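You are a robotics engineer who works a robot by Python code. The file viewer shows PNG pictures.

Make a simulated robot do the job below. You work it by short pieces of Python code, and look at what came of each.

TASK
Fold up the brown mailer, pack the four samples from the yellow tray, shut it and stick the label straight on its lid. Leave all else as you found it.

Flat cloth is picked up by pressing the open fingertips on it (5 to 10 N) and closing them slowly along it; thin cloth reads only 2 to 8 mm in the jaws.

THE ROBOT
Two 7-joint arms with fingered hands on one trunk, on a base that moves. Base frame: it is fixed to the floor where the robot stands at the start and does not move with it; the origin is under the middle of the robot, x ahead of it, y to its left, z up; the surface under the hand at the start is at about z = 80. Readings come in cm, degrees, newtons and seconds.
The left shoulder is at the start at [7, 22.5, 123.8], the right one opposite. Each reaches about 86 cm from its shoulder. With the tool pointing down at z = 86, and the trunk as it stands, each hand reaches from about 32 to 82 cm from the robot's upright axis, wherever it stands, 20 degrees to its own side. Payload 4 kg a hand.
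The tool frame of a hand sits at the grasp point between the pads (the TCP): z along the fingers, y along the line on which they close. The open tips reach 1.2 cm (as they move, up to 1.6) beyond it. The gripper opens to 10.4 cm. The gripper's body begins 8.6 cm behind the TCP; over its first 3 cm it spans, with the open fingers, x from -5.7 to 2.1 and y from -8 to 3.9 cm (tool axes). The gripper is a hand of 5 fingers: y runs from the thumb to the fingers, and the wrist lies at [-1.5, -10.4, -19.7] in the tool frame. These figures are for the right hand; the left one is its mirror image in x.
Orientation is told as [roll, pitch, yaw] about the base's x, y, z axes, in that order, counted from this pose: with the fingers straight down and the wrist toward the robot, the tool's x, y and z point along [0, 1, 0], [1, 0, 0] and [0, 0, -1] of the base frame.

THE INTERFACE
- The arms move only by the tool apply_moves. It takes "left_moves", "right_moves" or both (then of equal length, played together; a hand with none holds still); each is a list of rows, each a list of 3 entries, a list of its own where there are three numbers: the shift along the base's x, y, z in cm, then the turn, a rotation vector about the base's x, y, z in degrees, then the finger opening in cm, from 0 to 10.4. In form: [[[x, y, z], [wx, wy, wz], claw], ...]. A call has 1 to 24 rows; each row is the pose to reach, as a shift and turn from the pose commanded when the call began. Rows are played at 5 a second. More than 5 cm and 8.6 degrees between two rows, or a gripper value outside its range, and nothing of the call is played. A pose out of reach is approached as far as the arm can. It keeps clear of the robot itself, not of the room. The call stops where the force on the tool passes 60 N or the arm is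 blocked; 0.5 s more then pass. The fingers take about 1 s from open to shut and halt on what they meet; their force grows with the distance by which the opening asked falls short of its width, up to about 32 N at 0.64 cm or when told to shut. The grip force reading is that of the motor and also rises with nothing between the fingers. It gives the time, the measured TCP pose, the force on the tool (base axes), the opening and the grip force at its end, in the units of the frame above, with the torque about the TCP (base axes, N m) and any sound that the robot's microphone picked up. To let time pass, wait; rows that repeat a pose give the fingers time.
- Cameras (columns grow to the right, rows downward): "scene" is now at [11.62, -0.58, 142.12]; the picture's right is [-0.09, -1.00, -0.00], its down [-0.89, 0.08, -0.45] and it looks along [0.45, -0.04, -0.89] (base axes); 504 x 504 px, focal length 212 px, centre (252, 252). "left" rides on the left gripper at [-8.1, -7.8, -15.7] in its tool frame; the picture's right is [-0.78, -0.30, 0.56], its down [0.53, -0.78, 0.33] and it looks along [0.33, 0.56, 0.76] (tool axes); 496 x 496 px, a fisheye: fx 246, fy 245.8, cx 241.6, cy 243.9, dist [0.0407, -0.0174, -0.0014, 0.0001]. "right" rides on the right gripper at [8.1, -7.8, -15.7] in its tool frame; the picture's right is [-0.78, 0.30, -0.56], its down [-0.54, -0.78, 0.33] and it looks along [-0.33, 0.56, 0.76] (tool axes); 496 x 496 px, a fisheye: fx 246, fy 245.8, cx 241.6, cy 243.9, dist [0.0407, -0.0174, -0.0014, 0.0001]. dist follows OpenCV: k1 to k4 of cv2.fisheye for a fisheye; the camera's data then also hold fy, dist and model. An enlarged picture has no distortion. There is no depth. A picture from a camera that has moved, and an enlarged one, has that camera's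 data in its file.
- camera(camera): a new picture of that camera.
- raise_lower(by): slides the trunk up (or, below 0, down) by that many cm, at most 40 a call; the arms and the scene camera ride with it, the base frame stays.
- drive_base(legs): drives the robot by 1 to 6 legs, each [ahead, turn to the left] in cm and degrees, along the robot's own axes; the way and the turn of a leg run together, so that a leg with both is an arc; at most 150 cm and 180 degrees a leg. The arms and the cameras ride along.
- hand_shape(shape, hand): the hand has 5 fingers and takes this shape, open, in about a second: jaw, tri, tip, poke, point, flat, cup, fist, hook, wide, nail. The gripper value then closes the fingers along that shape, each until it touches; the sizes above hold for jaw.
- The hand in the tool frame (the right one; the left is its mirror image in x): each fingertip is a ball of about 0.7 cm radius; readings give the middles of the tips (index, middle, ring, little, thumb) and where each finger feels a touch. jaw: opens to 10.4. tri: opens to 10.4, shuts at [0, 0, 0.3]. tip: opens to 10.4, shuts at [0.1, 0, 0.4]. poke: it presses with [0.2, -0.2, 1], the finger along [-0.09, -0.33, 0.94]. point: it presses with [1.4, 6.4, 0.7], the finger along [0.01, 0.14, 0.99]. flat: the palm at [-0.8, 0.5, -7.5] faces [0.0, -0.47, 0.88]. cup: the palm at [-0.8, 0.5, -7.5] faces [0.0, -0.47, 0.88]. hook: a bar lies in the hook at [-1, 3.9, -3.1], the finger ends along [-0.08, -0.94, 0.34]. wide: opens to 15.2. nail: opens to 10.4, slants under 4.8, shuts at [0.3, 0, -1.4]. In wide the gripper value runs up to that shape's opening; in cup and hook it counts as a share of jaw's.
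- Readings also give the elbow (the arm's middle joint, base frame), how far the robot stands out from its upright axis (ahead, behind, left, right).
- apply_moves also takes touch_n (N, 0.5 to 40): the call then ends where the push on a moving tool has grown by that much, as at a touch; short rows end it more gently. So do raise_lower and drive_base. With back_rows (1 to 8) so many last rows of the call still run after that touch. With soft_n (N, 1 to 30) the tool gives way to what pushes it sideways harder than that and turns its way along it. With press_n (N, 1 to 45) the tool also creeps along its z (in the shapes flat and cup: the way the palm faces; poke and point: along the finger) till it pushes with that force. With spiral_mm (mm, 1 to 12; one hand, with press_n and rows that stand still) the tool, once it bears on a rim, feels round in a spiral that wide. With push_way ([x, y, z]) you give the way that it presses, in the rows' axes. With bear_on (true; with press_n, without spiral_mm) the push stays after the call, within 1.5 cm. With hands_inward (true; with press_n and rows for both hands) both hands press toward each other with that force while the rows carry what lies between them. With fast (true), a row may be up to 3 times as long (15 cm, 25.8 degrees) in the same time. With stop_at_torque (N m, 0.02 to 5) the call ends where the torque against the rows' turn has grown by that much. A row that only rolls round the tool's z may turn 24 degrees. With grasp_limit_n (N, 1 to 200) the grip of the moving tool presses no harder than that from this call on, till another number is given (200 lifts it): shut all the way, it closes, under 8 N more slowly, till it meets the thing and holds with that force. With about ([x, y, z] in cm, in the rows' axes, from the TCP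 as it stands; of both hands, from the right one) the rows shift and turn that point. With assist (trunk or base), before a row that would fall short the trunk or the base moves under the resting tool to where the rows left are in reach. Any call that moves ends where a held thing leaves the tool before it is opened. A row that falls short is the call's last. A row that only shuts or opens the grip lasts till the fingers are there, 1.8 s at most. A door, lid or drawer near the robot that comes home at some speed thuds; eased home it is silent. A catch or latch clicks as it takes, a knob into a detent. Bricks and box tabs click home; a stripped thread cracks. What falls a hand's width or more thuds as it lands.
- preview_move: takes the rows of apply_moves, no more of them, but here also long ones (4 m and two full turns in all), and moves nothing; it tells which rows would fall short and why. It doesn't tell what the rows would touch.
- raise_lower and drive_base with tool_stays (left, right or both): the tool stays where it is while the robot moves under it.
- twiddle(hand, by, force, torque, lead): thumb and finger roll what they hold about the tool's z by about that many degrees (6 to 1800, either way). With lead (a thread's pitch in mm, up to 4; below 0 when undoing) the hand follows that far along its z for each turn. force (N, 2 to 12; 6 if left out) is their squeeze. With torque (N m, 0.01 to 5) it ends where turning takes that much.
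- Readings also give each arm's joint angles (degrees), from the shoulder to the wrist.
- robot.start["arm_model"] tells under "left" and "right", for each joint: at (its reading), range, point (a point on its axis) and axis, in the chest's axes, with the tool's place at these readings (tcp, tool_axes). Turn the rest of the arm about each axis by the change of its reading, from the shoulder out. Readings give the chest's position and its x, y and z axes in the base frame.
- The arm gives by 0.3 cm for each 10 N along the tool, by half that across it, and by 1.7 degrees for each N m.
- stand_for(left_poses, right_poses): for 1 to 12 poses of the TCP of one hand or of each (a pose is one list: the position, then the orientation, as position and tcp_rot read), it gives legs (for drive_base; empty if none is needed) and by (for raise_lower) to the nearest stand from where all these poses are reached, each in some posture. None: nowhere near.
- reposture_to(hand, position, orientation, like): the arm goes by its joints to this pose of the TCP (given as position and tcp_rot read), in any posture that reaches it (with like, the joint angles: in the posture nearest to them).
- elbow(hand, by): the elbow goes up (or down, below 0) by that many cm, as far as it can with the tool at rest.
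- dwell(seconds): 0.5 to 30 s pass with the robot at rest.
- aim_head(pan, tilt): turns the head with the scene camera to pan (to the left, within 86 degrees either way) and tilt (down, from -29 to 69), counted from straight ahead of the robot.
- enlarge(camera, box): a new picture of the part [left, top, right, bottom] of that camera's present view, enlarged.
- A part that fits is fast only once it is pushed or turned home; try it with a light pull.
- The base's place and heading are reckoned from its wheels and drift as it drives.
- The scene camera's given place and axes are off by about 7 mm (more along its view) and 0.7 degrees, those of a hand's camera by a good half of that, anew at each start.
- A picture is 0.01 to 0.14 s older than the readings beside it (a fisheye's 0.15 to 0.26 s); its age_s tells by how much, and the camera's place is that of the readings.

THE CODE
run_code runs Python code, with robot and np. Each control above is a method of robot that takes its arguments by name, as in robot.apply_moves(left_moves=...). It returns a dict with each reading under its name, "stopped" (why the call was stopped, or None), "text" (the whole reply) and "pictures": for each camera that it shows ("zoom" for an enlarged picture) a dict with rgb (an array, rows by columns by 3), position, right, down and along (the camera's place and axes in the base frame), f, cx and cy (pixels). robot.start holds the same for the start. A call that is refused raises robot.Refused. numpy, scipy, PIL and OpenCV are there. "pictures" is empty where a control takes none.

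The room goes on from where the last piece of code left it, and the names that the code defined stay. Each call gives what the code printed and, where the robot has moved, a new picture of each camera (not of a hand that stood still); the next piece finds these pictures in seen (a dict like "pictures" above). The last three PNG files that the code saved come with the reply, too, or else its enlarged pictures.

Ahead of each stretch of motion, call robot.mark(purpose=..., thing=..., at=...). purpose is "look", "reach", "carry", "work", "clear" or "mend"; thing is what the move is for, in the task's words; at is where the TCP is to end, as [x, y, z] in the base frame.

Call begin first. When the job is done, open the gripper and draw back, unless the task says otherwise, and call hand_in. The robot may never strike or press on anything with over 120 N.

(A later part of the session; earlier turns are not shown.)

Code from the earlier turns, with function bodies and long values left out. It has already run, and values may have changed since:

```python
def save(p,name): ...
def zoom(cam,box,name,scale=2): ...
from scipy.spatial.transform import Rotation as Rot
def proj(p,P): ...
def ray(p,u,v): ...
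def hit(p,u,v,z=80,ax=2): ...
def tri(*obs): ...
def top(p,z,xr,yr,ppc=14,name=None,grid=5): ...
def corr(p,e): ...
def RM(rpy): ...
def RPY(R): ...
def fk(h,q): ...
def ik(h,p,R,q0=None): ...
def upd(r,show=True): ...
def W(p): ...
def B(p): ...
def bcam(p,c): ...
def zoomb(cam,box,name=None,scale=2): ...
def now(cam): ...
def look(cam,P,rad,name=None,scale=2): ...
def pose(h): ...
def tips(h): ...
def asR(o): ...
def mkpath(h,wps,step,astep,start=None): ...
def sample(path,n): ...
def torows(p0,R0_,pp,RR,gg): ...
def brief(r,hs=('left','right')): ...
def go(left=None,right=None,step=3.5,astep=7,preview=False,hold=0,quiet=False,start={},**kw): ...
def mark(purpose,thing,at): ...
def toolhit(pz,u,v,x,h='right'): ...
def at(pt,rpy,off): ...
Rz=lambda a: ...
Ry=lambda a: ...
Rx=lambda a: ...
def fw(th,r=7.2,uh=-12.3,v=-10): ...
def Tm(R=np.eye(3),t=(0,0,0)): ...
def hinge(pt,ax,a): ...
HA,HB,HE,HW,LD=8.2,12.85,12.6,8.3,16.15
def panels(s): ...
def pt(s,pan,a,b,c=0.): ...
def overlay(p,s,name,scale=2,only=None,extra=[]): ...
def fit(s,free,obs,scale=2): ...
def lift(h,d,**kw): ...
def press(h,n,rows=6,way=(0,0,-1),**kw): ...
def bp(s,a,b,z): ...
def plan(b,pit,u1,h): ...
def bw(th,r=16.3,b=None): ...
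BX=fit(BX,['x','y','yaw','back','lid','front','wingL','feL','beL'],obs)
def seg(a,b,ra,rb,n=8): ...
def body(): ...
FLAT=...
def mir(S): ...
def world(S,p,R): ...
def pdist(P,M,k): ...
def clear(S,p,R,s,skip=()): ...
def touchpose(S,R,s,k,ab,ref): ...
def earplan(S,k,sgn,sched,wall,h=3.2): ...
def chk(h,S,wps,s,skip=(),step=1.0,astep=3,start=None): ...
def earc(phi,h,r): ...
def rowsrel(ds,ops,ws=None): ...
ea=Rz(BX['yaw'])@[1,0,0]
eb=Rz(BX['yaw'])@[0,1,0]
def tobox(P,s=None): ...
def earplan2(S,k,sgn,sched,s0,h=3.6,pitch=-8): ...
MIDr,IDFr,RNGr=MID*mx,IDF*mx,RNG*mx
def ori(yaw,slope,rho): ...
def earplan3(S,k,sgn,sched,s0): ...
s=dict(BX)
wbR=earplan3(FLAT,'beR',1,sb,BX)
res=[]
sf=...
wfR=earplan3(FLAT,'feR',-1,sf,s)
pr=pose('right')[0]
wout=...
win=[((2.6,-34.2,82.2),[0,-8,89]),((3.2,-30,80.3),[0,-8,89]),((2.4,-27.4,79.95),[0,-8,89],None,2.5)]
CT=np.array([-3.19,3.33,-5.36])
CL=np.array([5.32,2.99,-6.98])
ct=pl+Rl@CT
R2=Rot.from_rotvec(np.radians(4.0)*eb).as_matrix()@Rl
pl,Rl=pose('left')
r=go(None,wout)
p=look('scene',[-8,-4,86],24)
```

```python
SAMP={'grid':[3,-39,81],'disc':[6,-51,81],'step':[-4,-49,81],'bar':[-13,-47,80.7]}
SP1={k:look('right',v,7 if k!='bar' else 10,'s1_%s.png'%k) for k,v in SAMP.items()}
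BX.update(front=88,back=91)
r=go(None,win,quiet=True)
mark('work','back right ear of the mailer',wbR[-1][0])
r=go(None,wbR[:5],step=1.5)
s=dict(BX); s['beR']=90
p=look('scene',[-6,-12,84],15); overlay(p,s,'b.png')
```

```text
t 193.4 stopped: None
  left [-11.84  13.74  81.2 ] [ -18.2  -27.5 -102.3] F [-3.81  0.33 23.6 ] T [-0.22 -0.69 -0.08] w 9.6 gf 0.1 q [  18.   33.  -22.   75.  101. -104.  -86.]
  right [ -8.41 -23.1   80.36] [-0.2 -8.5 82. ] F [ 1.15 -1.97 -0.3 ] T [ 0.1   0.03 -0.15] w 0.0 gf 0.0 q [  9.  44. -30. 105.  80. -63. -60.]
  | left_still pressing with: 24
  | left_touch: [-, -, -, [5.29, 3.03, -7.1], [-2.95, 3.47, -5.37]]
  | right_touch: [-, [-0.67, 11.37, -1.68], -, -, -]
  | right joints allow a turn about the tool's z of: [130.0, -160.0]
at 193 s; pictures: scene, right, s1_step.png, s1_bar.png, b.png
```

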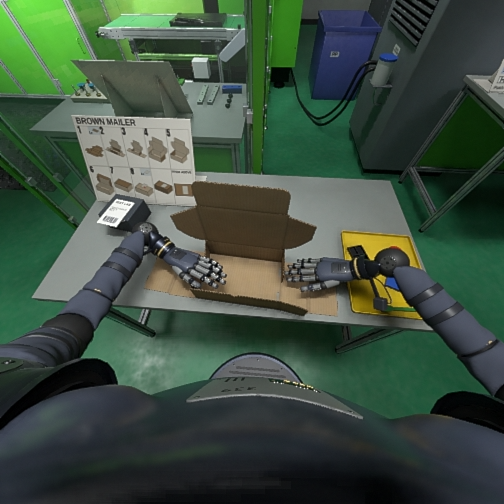

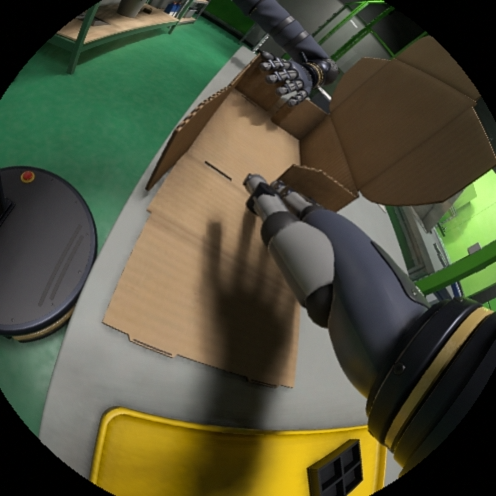

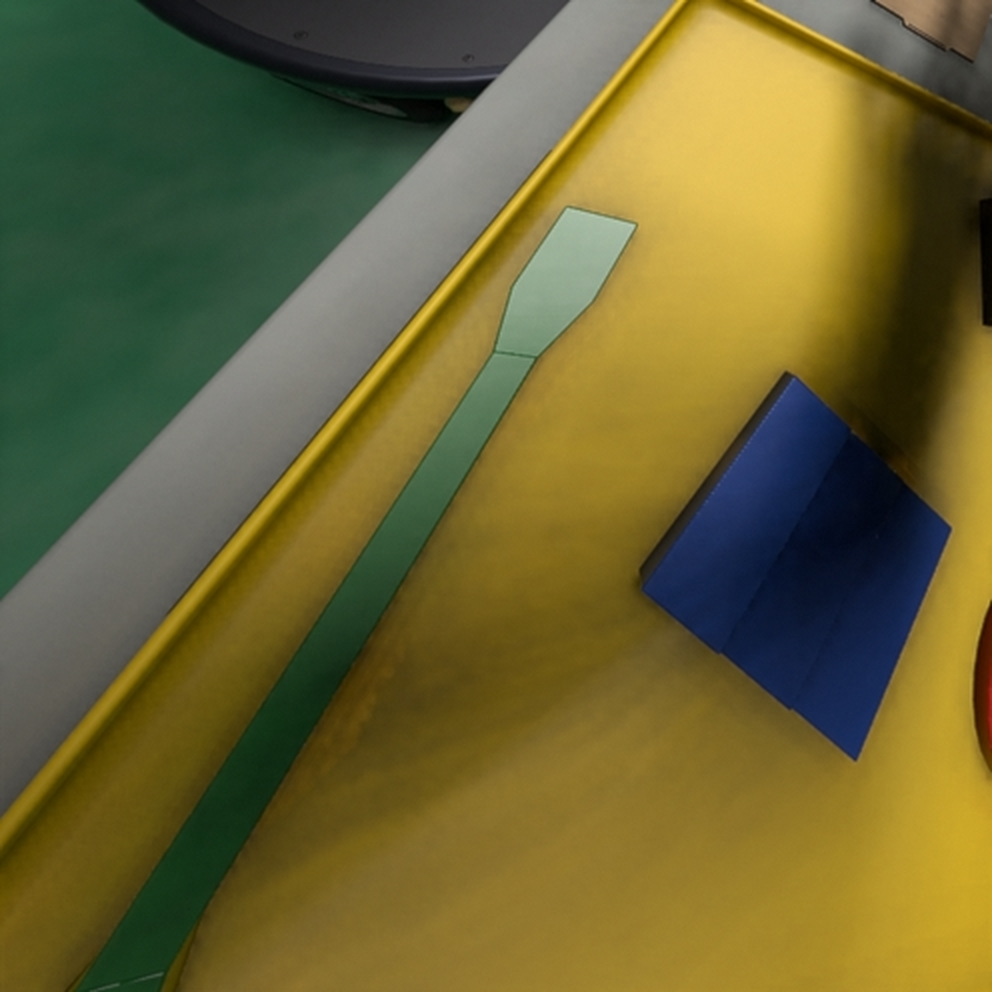

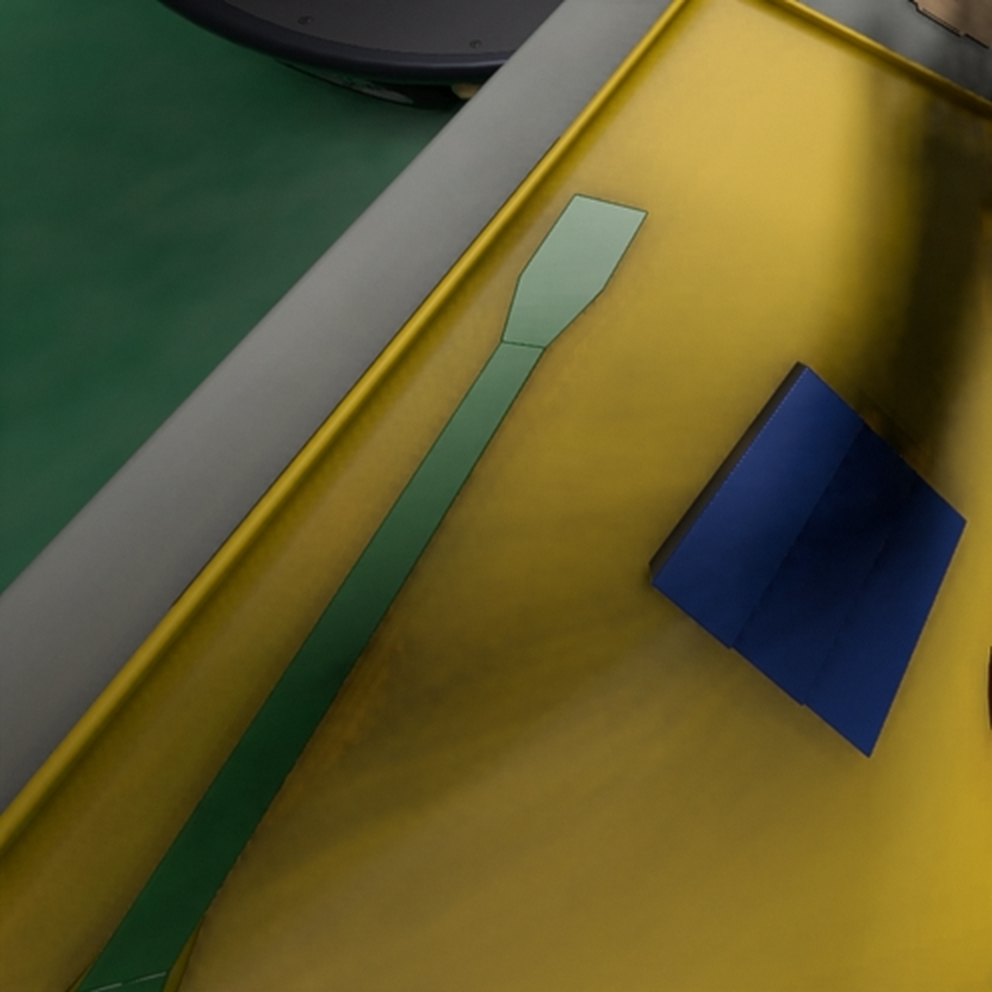

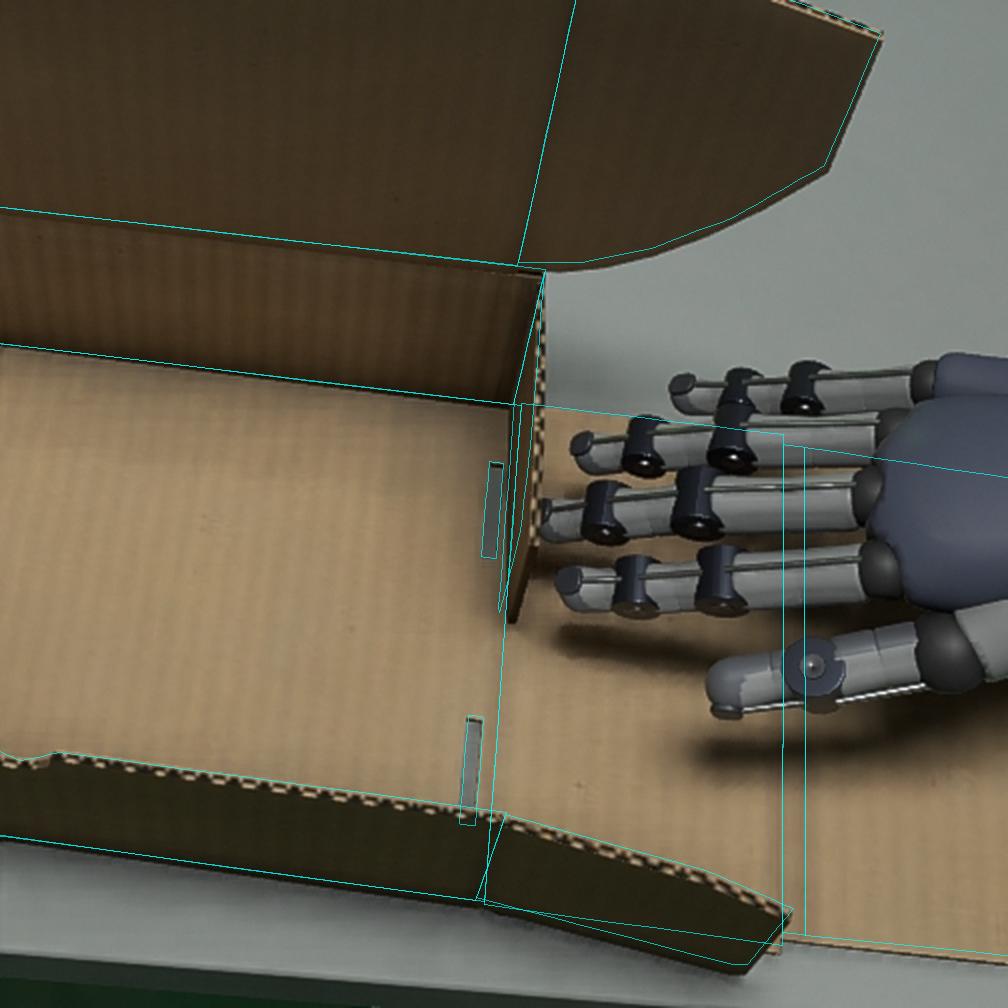

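```python
r=go(None,wbR[5:],step=1.4,hold=8)
s=dict(BX); s['beR']=159
p=look('scene',[-6,-4,84],19); overlay(p,s,'b.png')
```

```text
t 196.9 stopped: None
  left [-11.85  13.75  81.19] [ -18.1  -27.4 -102.1] F [-2.11  0.16 23.5 ] T [-0.11 -0.59 -0.1 ] w 9.6 gf 0.1 q [  18.   33.  -22.   75.  101. -104.  -86.]
  right [-10.92 -13.63  80.35] [ 0.5 -8.  52. ] F [-0.74 -0.71 -0.3 ] T [ 0.04 -0.03  0.  ] w 0.0 gf 0.0 q [ -4.  29. -31. 120.  33. -57. -14.]
  | left_mean force: [-2.69, 0.1, 22.84]
  | left_still pressing with: 24
  | left_touch: [-, -, -, [5.29, 3.03, -7.03], [-3.12, 3.42, -5.32]]
  | right_mean force: [-0.86, -0.1, 0.06]
  | right_touch: [-, -, [-3.73, 10.35, -2.22], -, -]
  | right joints allow a turn about the tool's z of: [60.0, -260.0]
at 197 s; pictures: scene, right, b.png
```

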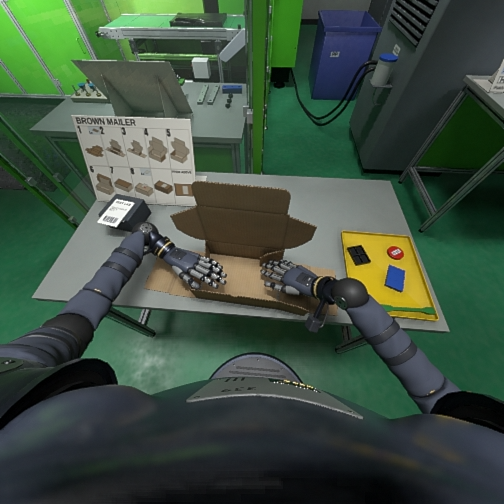

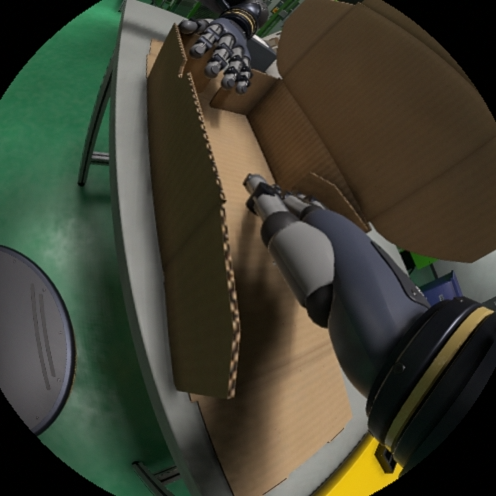

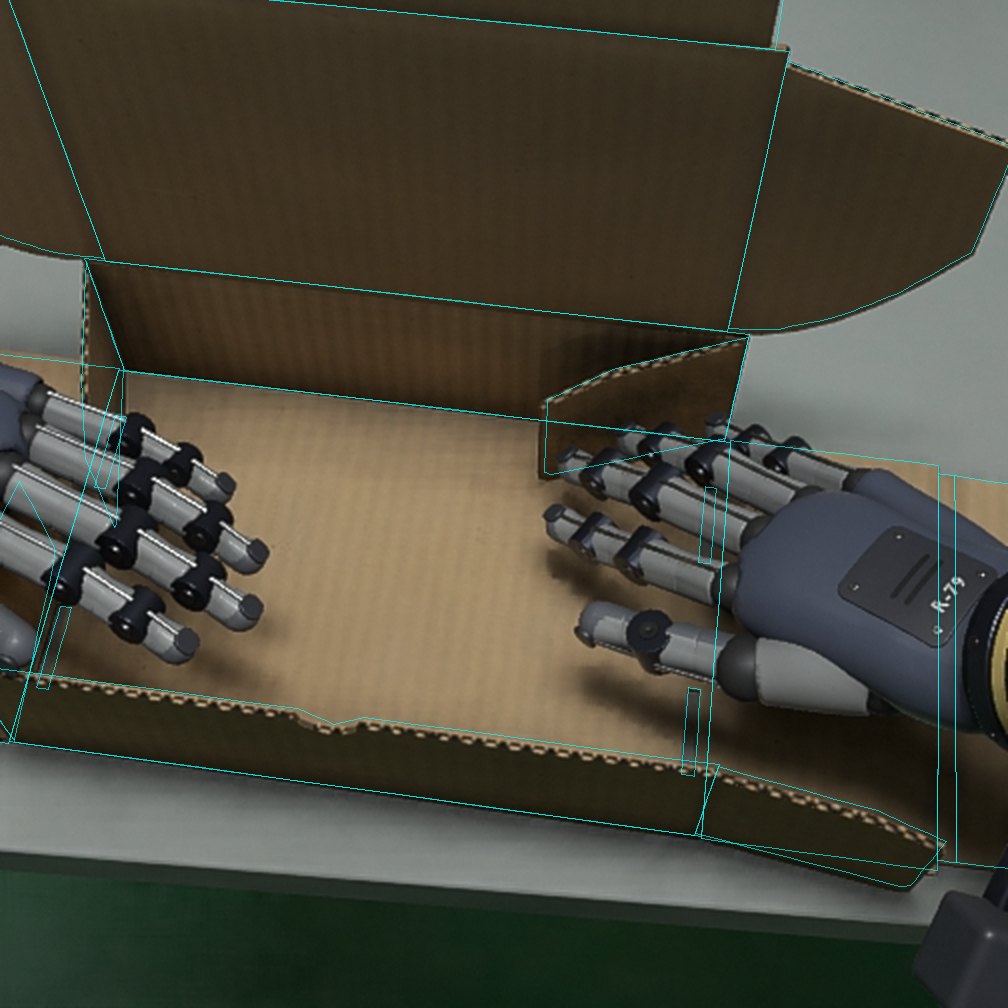

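```python
def wp(a,b,z,yaw,slope,rho,ref=None,step=None,s=None):
    s=s or BX; o=ori(yaw+s['yaw'],slope,rho); p_=at(bp(s,a,b,z),o,MIDr if ref is None else ref)
    return (p_,o) if step is None else (p_,o,None,step)
BX.update(beR=86,front=87)
w=[wp(4.2,-8.8,83.7,65,22.5,0,step=2),wp(2.6,-13.6,83.8,75,22.5,5,step=2.6),wp(0.8,-18.5,84,82,22.5,18),wp(-4.5,-22.8,84.2,84,22.5,36),wp(-10.3,-23,84.3,84,22.5,48),wp(-12.4,-20,84.3,84,22.5,50),(wfR[0][0]+[-0.6,0.4,0],wfR[0][1],None,2.2)]
chk('right',FLAT,w,BX,skip=('beR',))
wf=[(p_+[0,0,0.1],o) for p_,o in wfR[1:]]
r=go(None,w+wf,preview=True)
```

```text
[('back', (0.5, [-10.0, -15.5, 80.3])), ('feR', (0.7, [-28.2, -24.0, 83.9])), ('table', (1.7, [-28.2, -24.0, 83.9])), ('inR', (1.8, [-26.8, -29.7, 83.8])), ('sideR', (2.1, [-28.2, -24.0, 83.9]))]
18 rows; every row is in reach
right fingertips at the last pose, as now bent (base frame): [[27.2, -8.2, 86.5], [28.9, -8.2, 84.6], [29.5, -10.2, 83.3], [29.9, -13.4, 82.5], [24.9, -10.8, 90.5]]
at 197 s; pictures: scene
```

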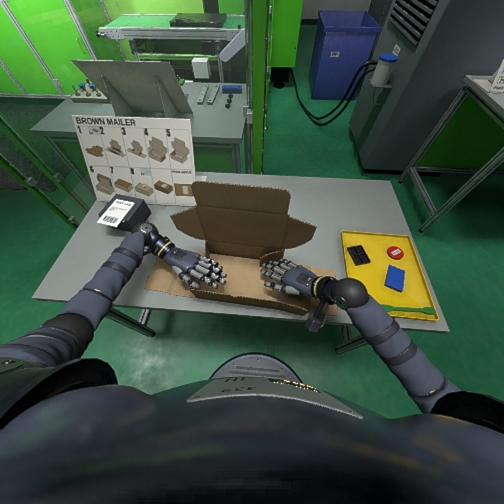

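```python
w[0]=wp(3.6,-8.8,83.7,63,22.5,0,step=2); w[1]=wp(2.0,-13.6,83.8,73,22.5,5,step=2.6)
mark('reach','front right ear of the mailer',w[-1][0])
r=go(None,w,quiet=True)
mark('work','front right ear of the mailer',wf[-1][0])
r=go(None,wf[:4],step=1.5)
s=dict(BX); s['feR']=90
p=look('scene',[-8,-12,84],14); overlay(p,s,'b.png')
```

```text
t 202.5 stopped: None
  left [-11.93  13.91  81.26] [ -18.7  -27.5 -101.9] F [-2.35 -0.11 20.7 ] T [-0.1  -0.28 -0.12] w 9.6 gf 0.1 q [  18.   33.  -22.   75.  101. -105.  -86.]
  right [-18.4  -20.93  84.83] [49.6  3.7 59.6] F [ 0.36 -1.35 -0.4 ] T [-0.02  0.03 -0.01] w 0.0 gf 0.0 q [  9.  47. -32. 104. 100. -75. -19.]
  | left_still pressing with: 24
  | left_touch: [-, -, -, [5.47, 3.22, -7.17], [-3.11, 3.4, -5.42]]
  | right_touch: [-, [-0.75, 11.44, -1.96], -, -, -]
  | right joints allow a turn about the tool's z of: [210.0, -150.0]
at 203 s; pictures: scene, right, b.png
```

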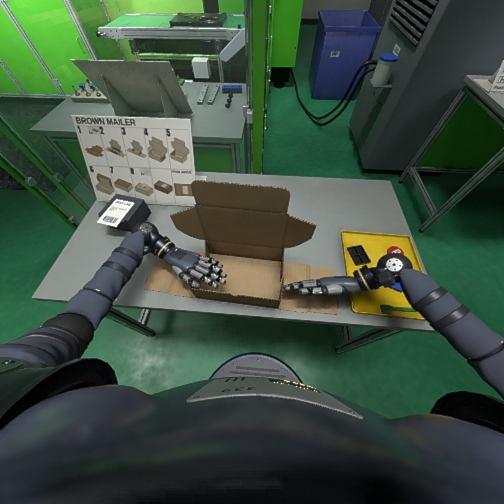

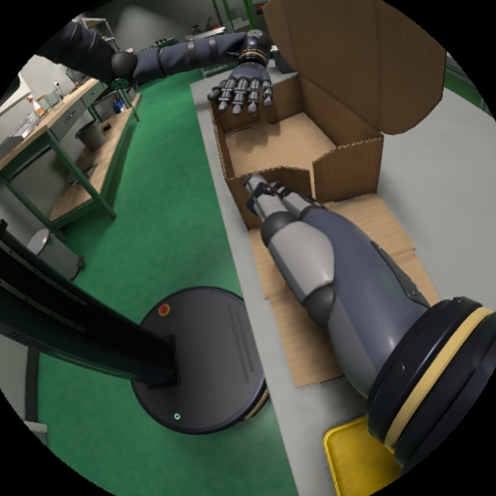

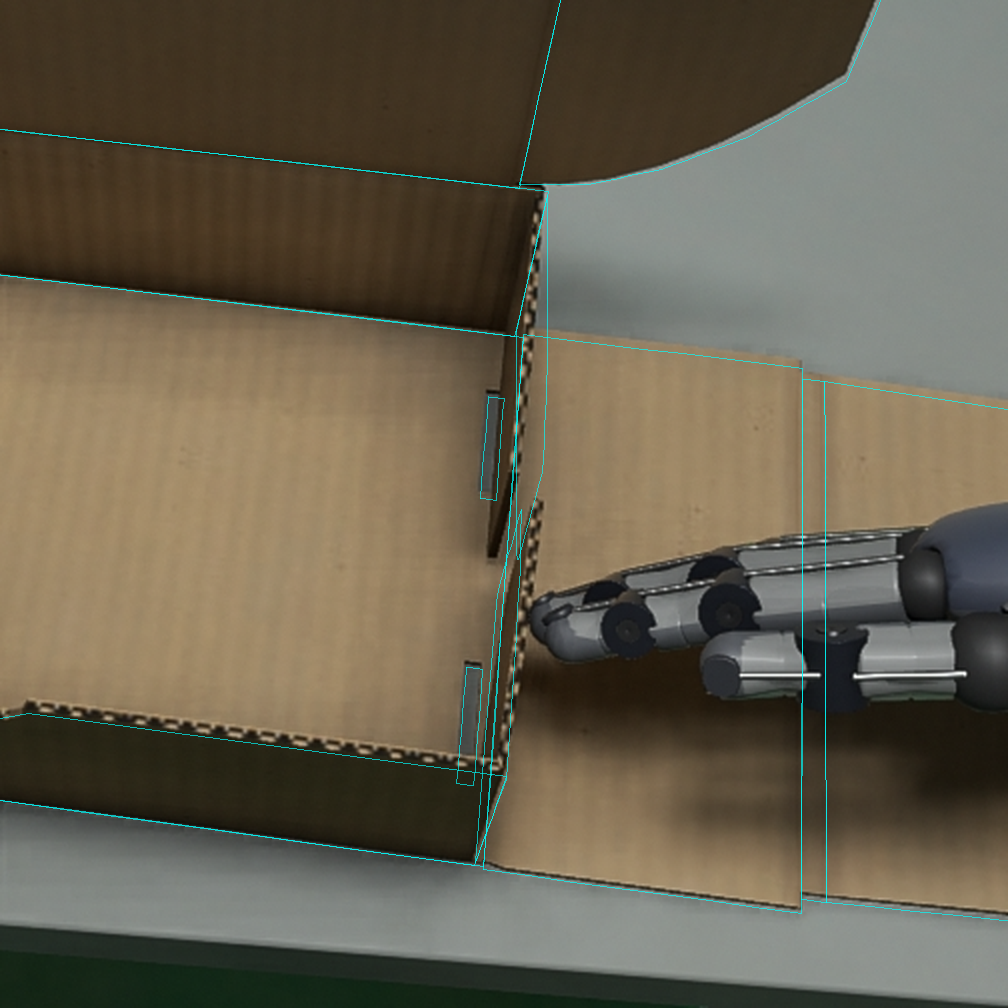

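```python
w=[(wf[4][0]+[-0.5,0,0],wf[4][1]),(wf[5][0]+[-0.6,0,0],wf[5][1]),(wf[6][0]+[-0.4,0,0],wf[6][1]),(wf[7][0]+[0.1,0,0],wf[7][1])]
r=go(None,w,step=1.4,hold=7)
s=dict(BX); s['feR']=160
p=look('scene',[-8,-4,84],19); overlay(p,s,'b.png')
```

```text
t 205.8 stopped: None
  left [-11.94  13.86  81.29] [ -18.3  -27.5 -102.2] F [-2.69 -0.41 24.1 ] T [-0.16 -0.58 -0.14] w 9.6 gf 0.1 q [  18.   33.  -22.   75.  101. -104.  -86.]
  right [-19.41 -14.65  85.03] [49.   3.7 61.8] F [ 1.25 -0.81  0.6 ] T [ 0.   -0.01 -0.04] w 9.61 gf 0.1 q [ 12.  40. -38. 107.  92. -73. -12.]
  | left_mean force: [-2.71, 0.53, 24.37]
  | left_still pressing with: 24
  | left_touch: [-, -, -, [5.33, 3.14, -7.17], [-2.98, 3.47, -5.44]]
  | right_mean force: [0.91, -0.25, 0.03]
  | right_touch: [[1.53, 9.52, -1.9], -, -, -, -]
  | right joints allow a turn about the tool's z of: [210.0, -160.0]
at 206 s; pictures: scene, right, b.png
```

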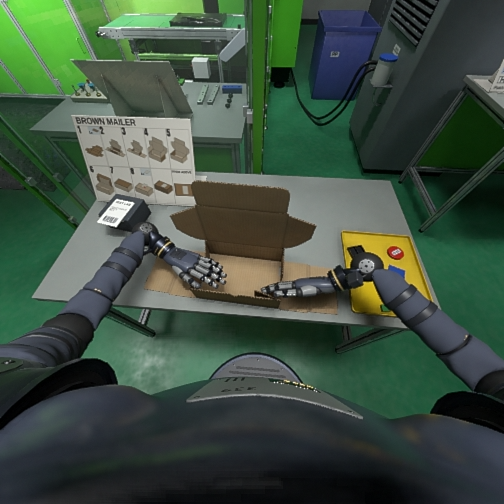

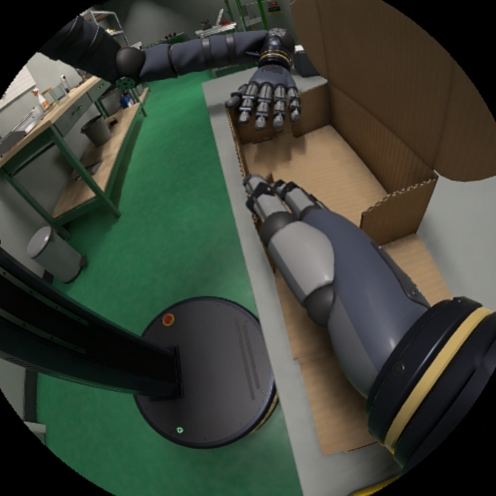

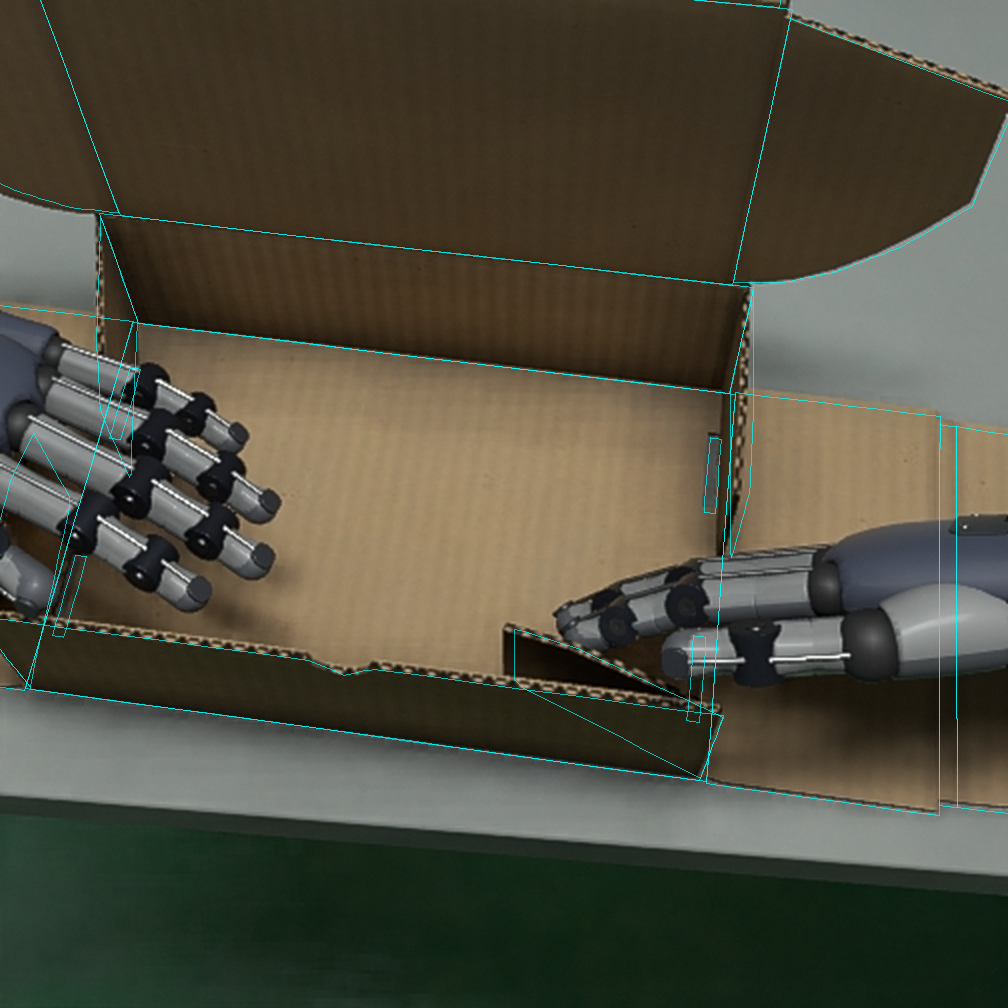

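```python
BX.update(beR=91,feR=88,front=88)
w1=[wp(-4.6,-8.6,84.5,90,22.5,55,step=2),wp(-3.8,-13.2,84.8,88,22.5,52,step=2.6),wp(-3.2,-17,87,82,22.5,45),wp(-1,-16.5,92.5,68,20,32),wp(4.3,-11.5,97.3,54,16,22)]
w2=[wp(6.8,-10,97.5,50,16,20,step=1.6),wp(10.1,-10,97.1,50,16,20,step=1.0)]
w3=[wp(5.5,-13,96.5,55,17,18,step=2.5),wp(1.5,-24,91,75,22,8),wp(0,-31.5,85.5,90,25,0),wp(0,-32,84.2,90,25,0,step=2)]
chk('right',FLAT,w1,BX,skip=('feR',))
s=dict(BX); s['lid']=-6
chk('right',FLAT,w3[1:],s,start=(w3[0][0],w3[0][1]))
r=go(None,w1+w2+w3,preview=True)
```

```text
[('wingR', (1.4, [-13.0, -16.2, 93.7])), ('front', (1.5, [-19.7, -15.5, 84.8])), ('beR', (1.7, [-19.7, -15.5, 84.8])), ('floor', (1.8, [-19.7, -15.5, 84.8])), ('sideR', (1.8, [-19.7, -15.5, 84.8]))]
[('wingR', (1.2, [-11.6, -18.8, 92.7])), ('lid', (2.9, [-11.6, -18.8, 92.7])), ('table', (3.5, [-11.4, -41.7, 81.3])), ('inR', (3.8, [-11.4, -41.7, 81.3])), ('beR', (7.4, [-11.9, -20.2, 92.3]))]
24 rows; every row is in reach
right fingertips at the last pose, as now bent (base frame): [[22.7, -33.5, 84.4], [25.1, -33.1, 84.1], [26.9, -34.7, 84.5], [28.4, -37.5, 85.5], [18.7, -36.5, 86.4]]
at 206 s; pictures: scene, right
```

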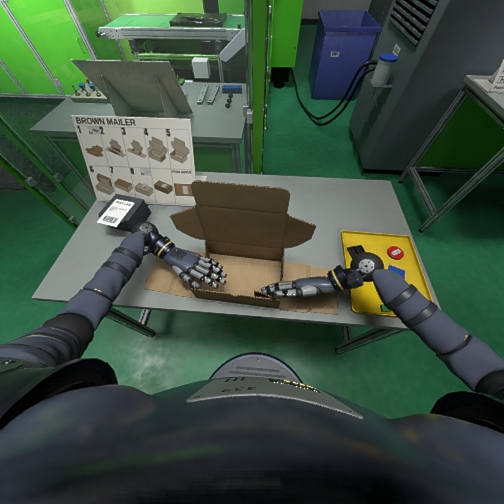

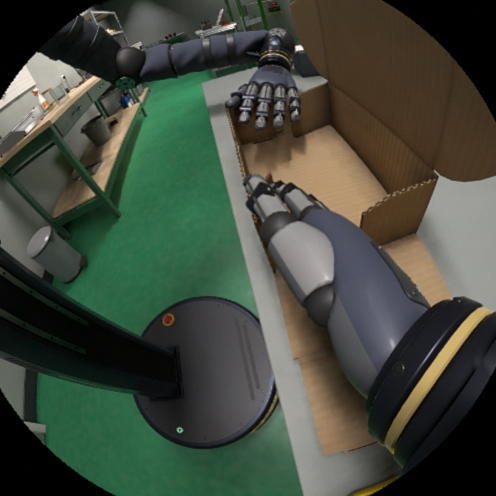

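```python
w1[3]=wp(-1,-16,92.5,66,20,32); w1[4]=wp(4.0,-11,97.0,48,17,22)
w2=[wp(6.8,-9,97.3,44,17,20,step=1.8),wp(9.9,-9,96.9,44,17,20,step=1.0)]
w3[0]=wp(4.6,-12.5,96.3,52,18,18,step=2.5); w3[1]=wp(0.5,-24,91,74,22,8)
r=go(None,w1+w2+w3,preview=True)
if 'every row' in r['text']:
    mark('work','lid of the mailer',w2[-1][0])
    r=go(None,w1+w2,hold=2)
    p=look('scene',[-3,-4,92],24); overlay(p,BX,'a.png')
```

```text
25 rows; every row is in reach
right fingertips at the last pose, as now bent (base frame): [[22.7, -33.5, 84.4], [25.1, -33.1, 84.1], [26.9, -34.7, 84.5], [28.4, -37.5, 85.5], [18.7, -36.5, 86.4]]
t 209.7 stopped: None
  left [-11.73  13.71  81.23] [ -18.2  -27.7 -101.9] F [-0.91  0.69 23.  ] T [-0.19 -0.61 -0.05] w 9.6 gf 0.0 q [  18.   33.  -22.   75.  101. -104.  -86.]
  right [ -7.97 -12.6   93.31] [ 19.7 -12.1  31. ] F [-2.65  2.19  0.6 ] T [-0.08 -0.21  0.24] w 0.0 gf 0.1 q [  9.  36. -29. 132.  41. -62.  23.]
  | left_mean force: [0.34, 0.03, 23.09]
  | left_still pressing with: 24
  | left_touch: [-, -, -, [5.36, 3.32, -6.99], [-3.02, 3.4, -5.3]]
  | right_mean force: [-2.46, 2.33, 0.57]
  | right_touch: [-, -, [-3.53, 10.56, -2.28], -, -]
  | right joints allow a turn about the tool's z of: [70.0, -220.0]
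at 210 s; pictures: scene, right, a.png
```

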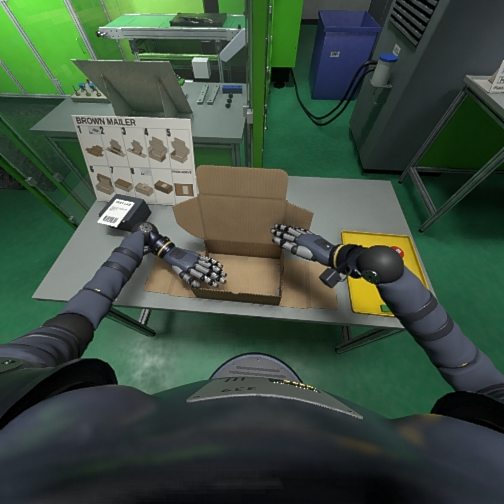

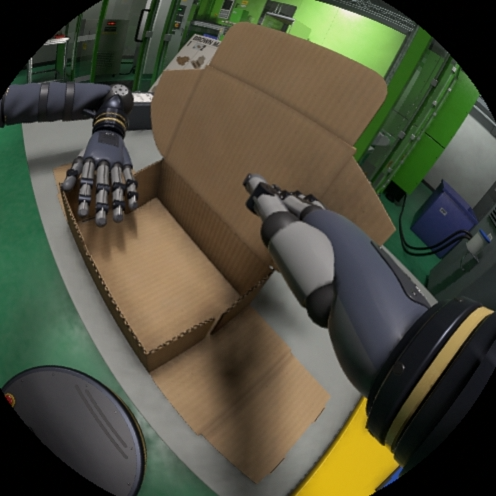

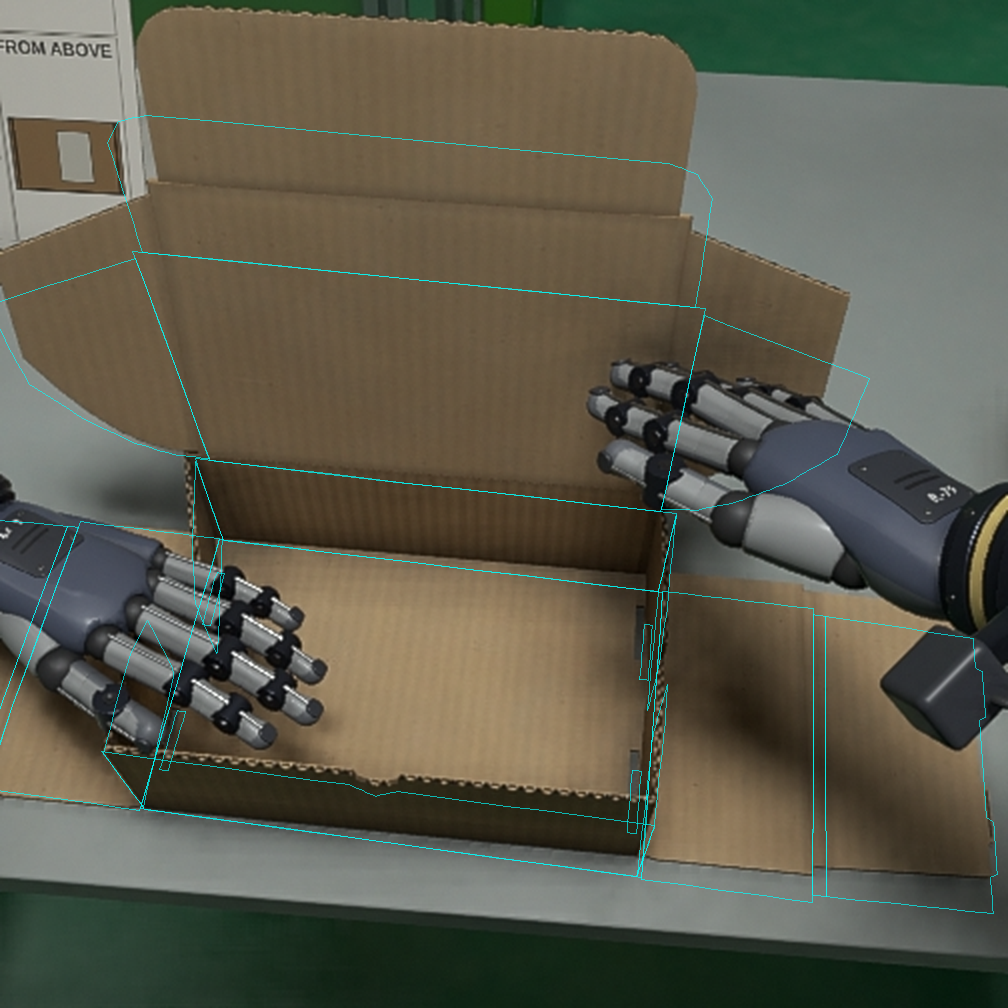

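```python
obs=[(p,'sideR',-8.28,-21.25,814,874),(p,'sideR',8.28,-21.25,804,584),(p,'inR',-7.6,-29.95,989,877),(p,'floor',-8.2,12.85,143,808),(p,'front',-16.5,-12.6,655,798),(p,'front',-16.5,12.6,105,748),(p,'lid',32.65,-11.8,692,216),(p,'lid',32.65,11.8,149,181),(p,'back',16.5,12.6,190,452),(p,'wingR',29.25,-19.1,849,294)]
BX=fit(BX,['x','y','yaw','front','back','lid','wingR'],obs)
w3=[wp(4.6,-12.5,96.3,50,18,18,step=2.5),wp(0.5,-24,91,72,22,8),wp(0,-31.3,86,90,25,0),wp(0,-31.8,84.4,90,25,0,step=2)]
mark('reach','right side flap of the mailer',w3[-1][0])
r=go(None,w3)
pS=look('scene',[-7,-8,86],28); overlay(pS,BX,'a.png')
pR=look('right',bp(BX,-3,-30,81),9); overlay(pR,BX,'b.png')
```

```text
{'x': -7.09, 'y': 0.73, 'yaw': -1.21, 'front': 88.91, 'back': 88.91, 'lid': -10.34, 'wingR': -0.33} res cm [0.03 0.11 0.11 0.07 0.15 0.04 0.05 0.07 0.21 0.03]
t 213.2 stopped: None
  left [-11.73  13.76  81.31] [ -18.7  -27.6 -102. ] F [-2.8  -1.16 23.7 ] T [-0.1  -0.42 -0.13] w 9.6 gf 0.0 q [  18.   33.  -22.   74.  101. -104.  -86.]
  right [ -9.13 -41.59  81.44] [-0.4 -5.7 88.2] F [ 0.33  0.3  -0.1 ] T [-0.01 -0.   -0.01] w 0.0 gf 0.1 q [  6.  61. -21.  90. 104. -72. -89.]
  | left_still pressing with: 24
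  | left_touch: [-, -, -, [5.35, 3.25, -6.83], [-3.06, 3.42, -5.28]]
  | right joints allow a turn about the tool's z of: [50.0, -120.0]
at 213 s; pictures: scene, right, a.png, b.png
```

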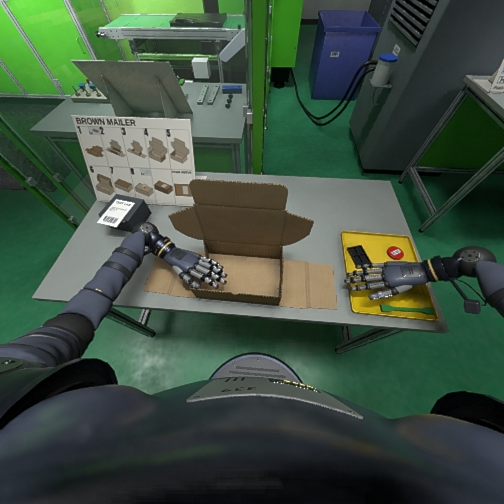

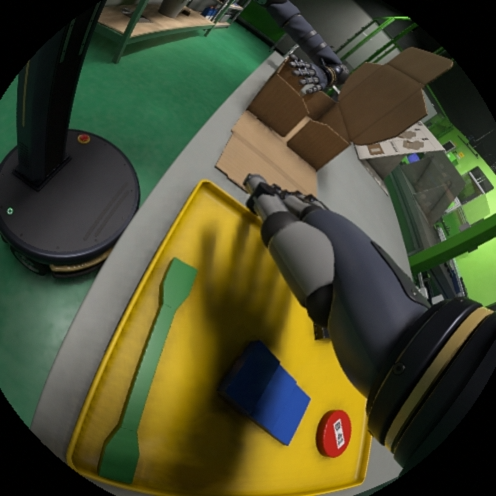

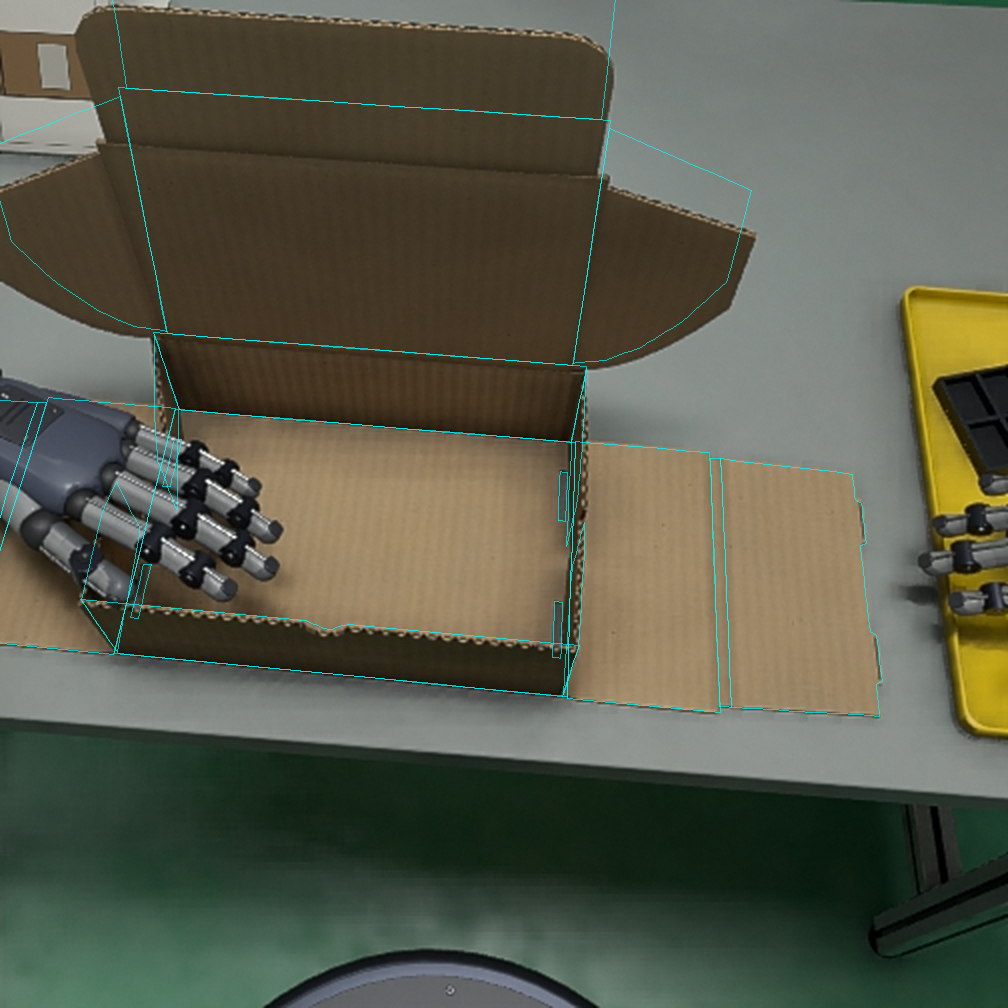

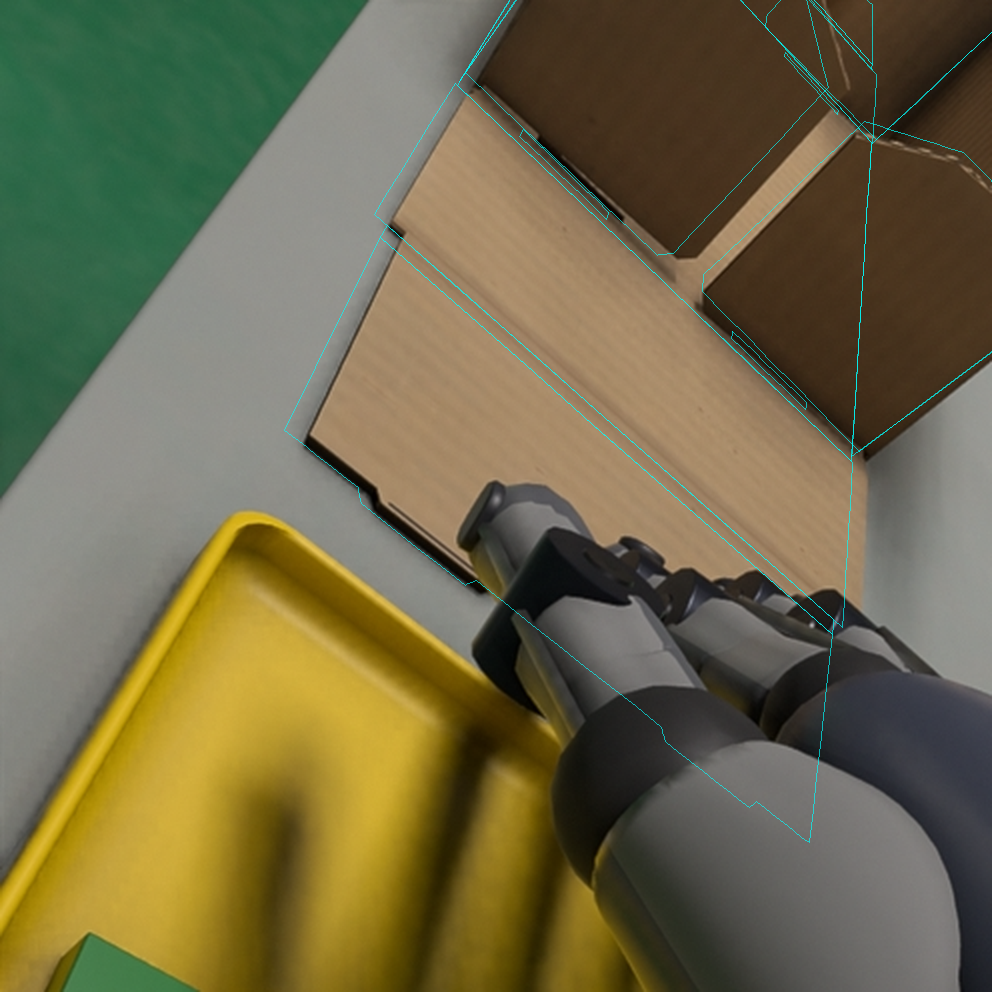

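```python
obs=[(pS,'lid',32.65,-11.8,609,177),(pS,'lid',32.65,11.8,97,141),(pS,'wingR',29.25,-19.1,755,237),(pS,'wingR',23.4,-19.1,731,308),(pS,'back',16.5,-12.6,587,369),(pS,'back',16.5,12.6,155,334)]
BX=fit(BX,['back','lid','wingR'],obs)
print('wing corner',tobox(pt(BX,'wingR',23.4,-19.1)),tobox(pt(BX,'wingR',29.25,-19.1)))
SP2={k:look('right',v,5 if k!='bar' else 11,'s2_%s.png'%k) for k,v in SAMP.items() if k!='grid'}
pS2=look('scene',[-12,-36,81],7,'a.png')
```

```text
{'back': 89.75, 'lid': 2.25, 'wingR': 0.39} res cm [0.07 0.02 0.08 0.11 0.04 0.11]
wing corner [  7.95 -19.1   95.29] [  7.74 -19.1  101.14]
at 213 s; pictures: s2_step.png, s2_bar.png, a.png
```

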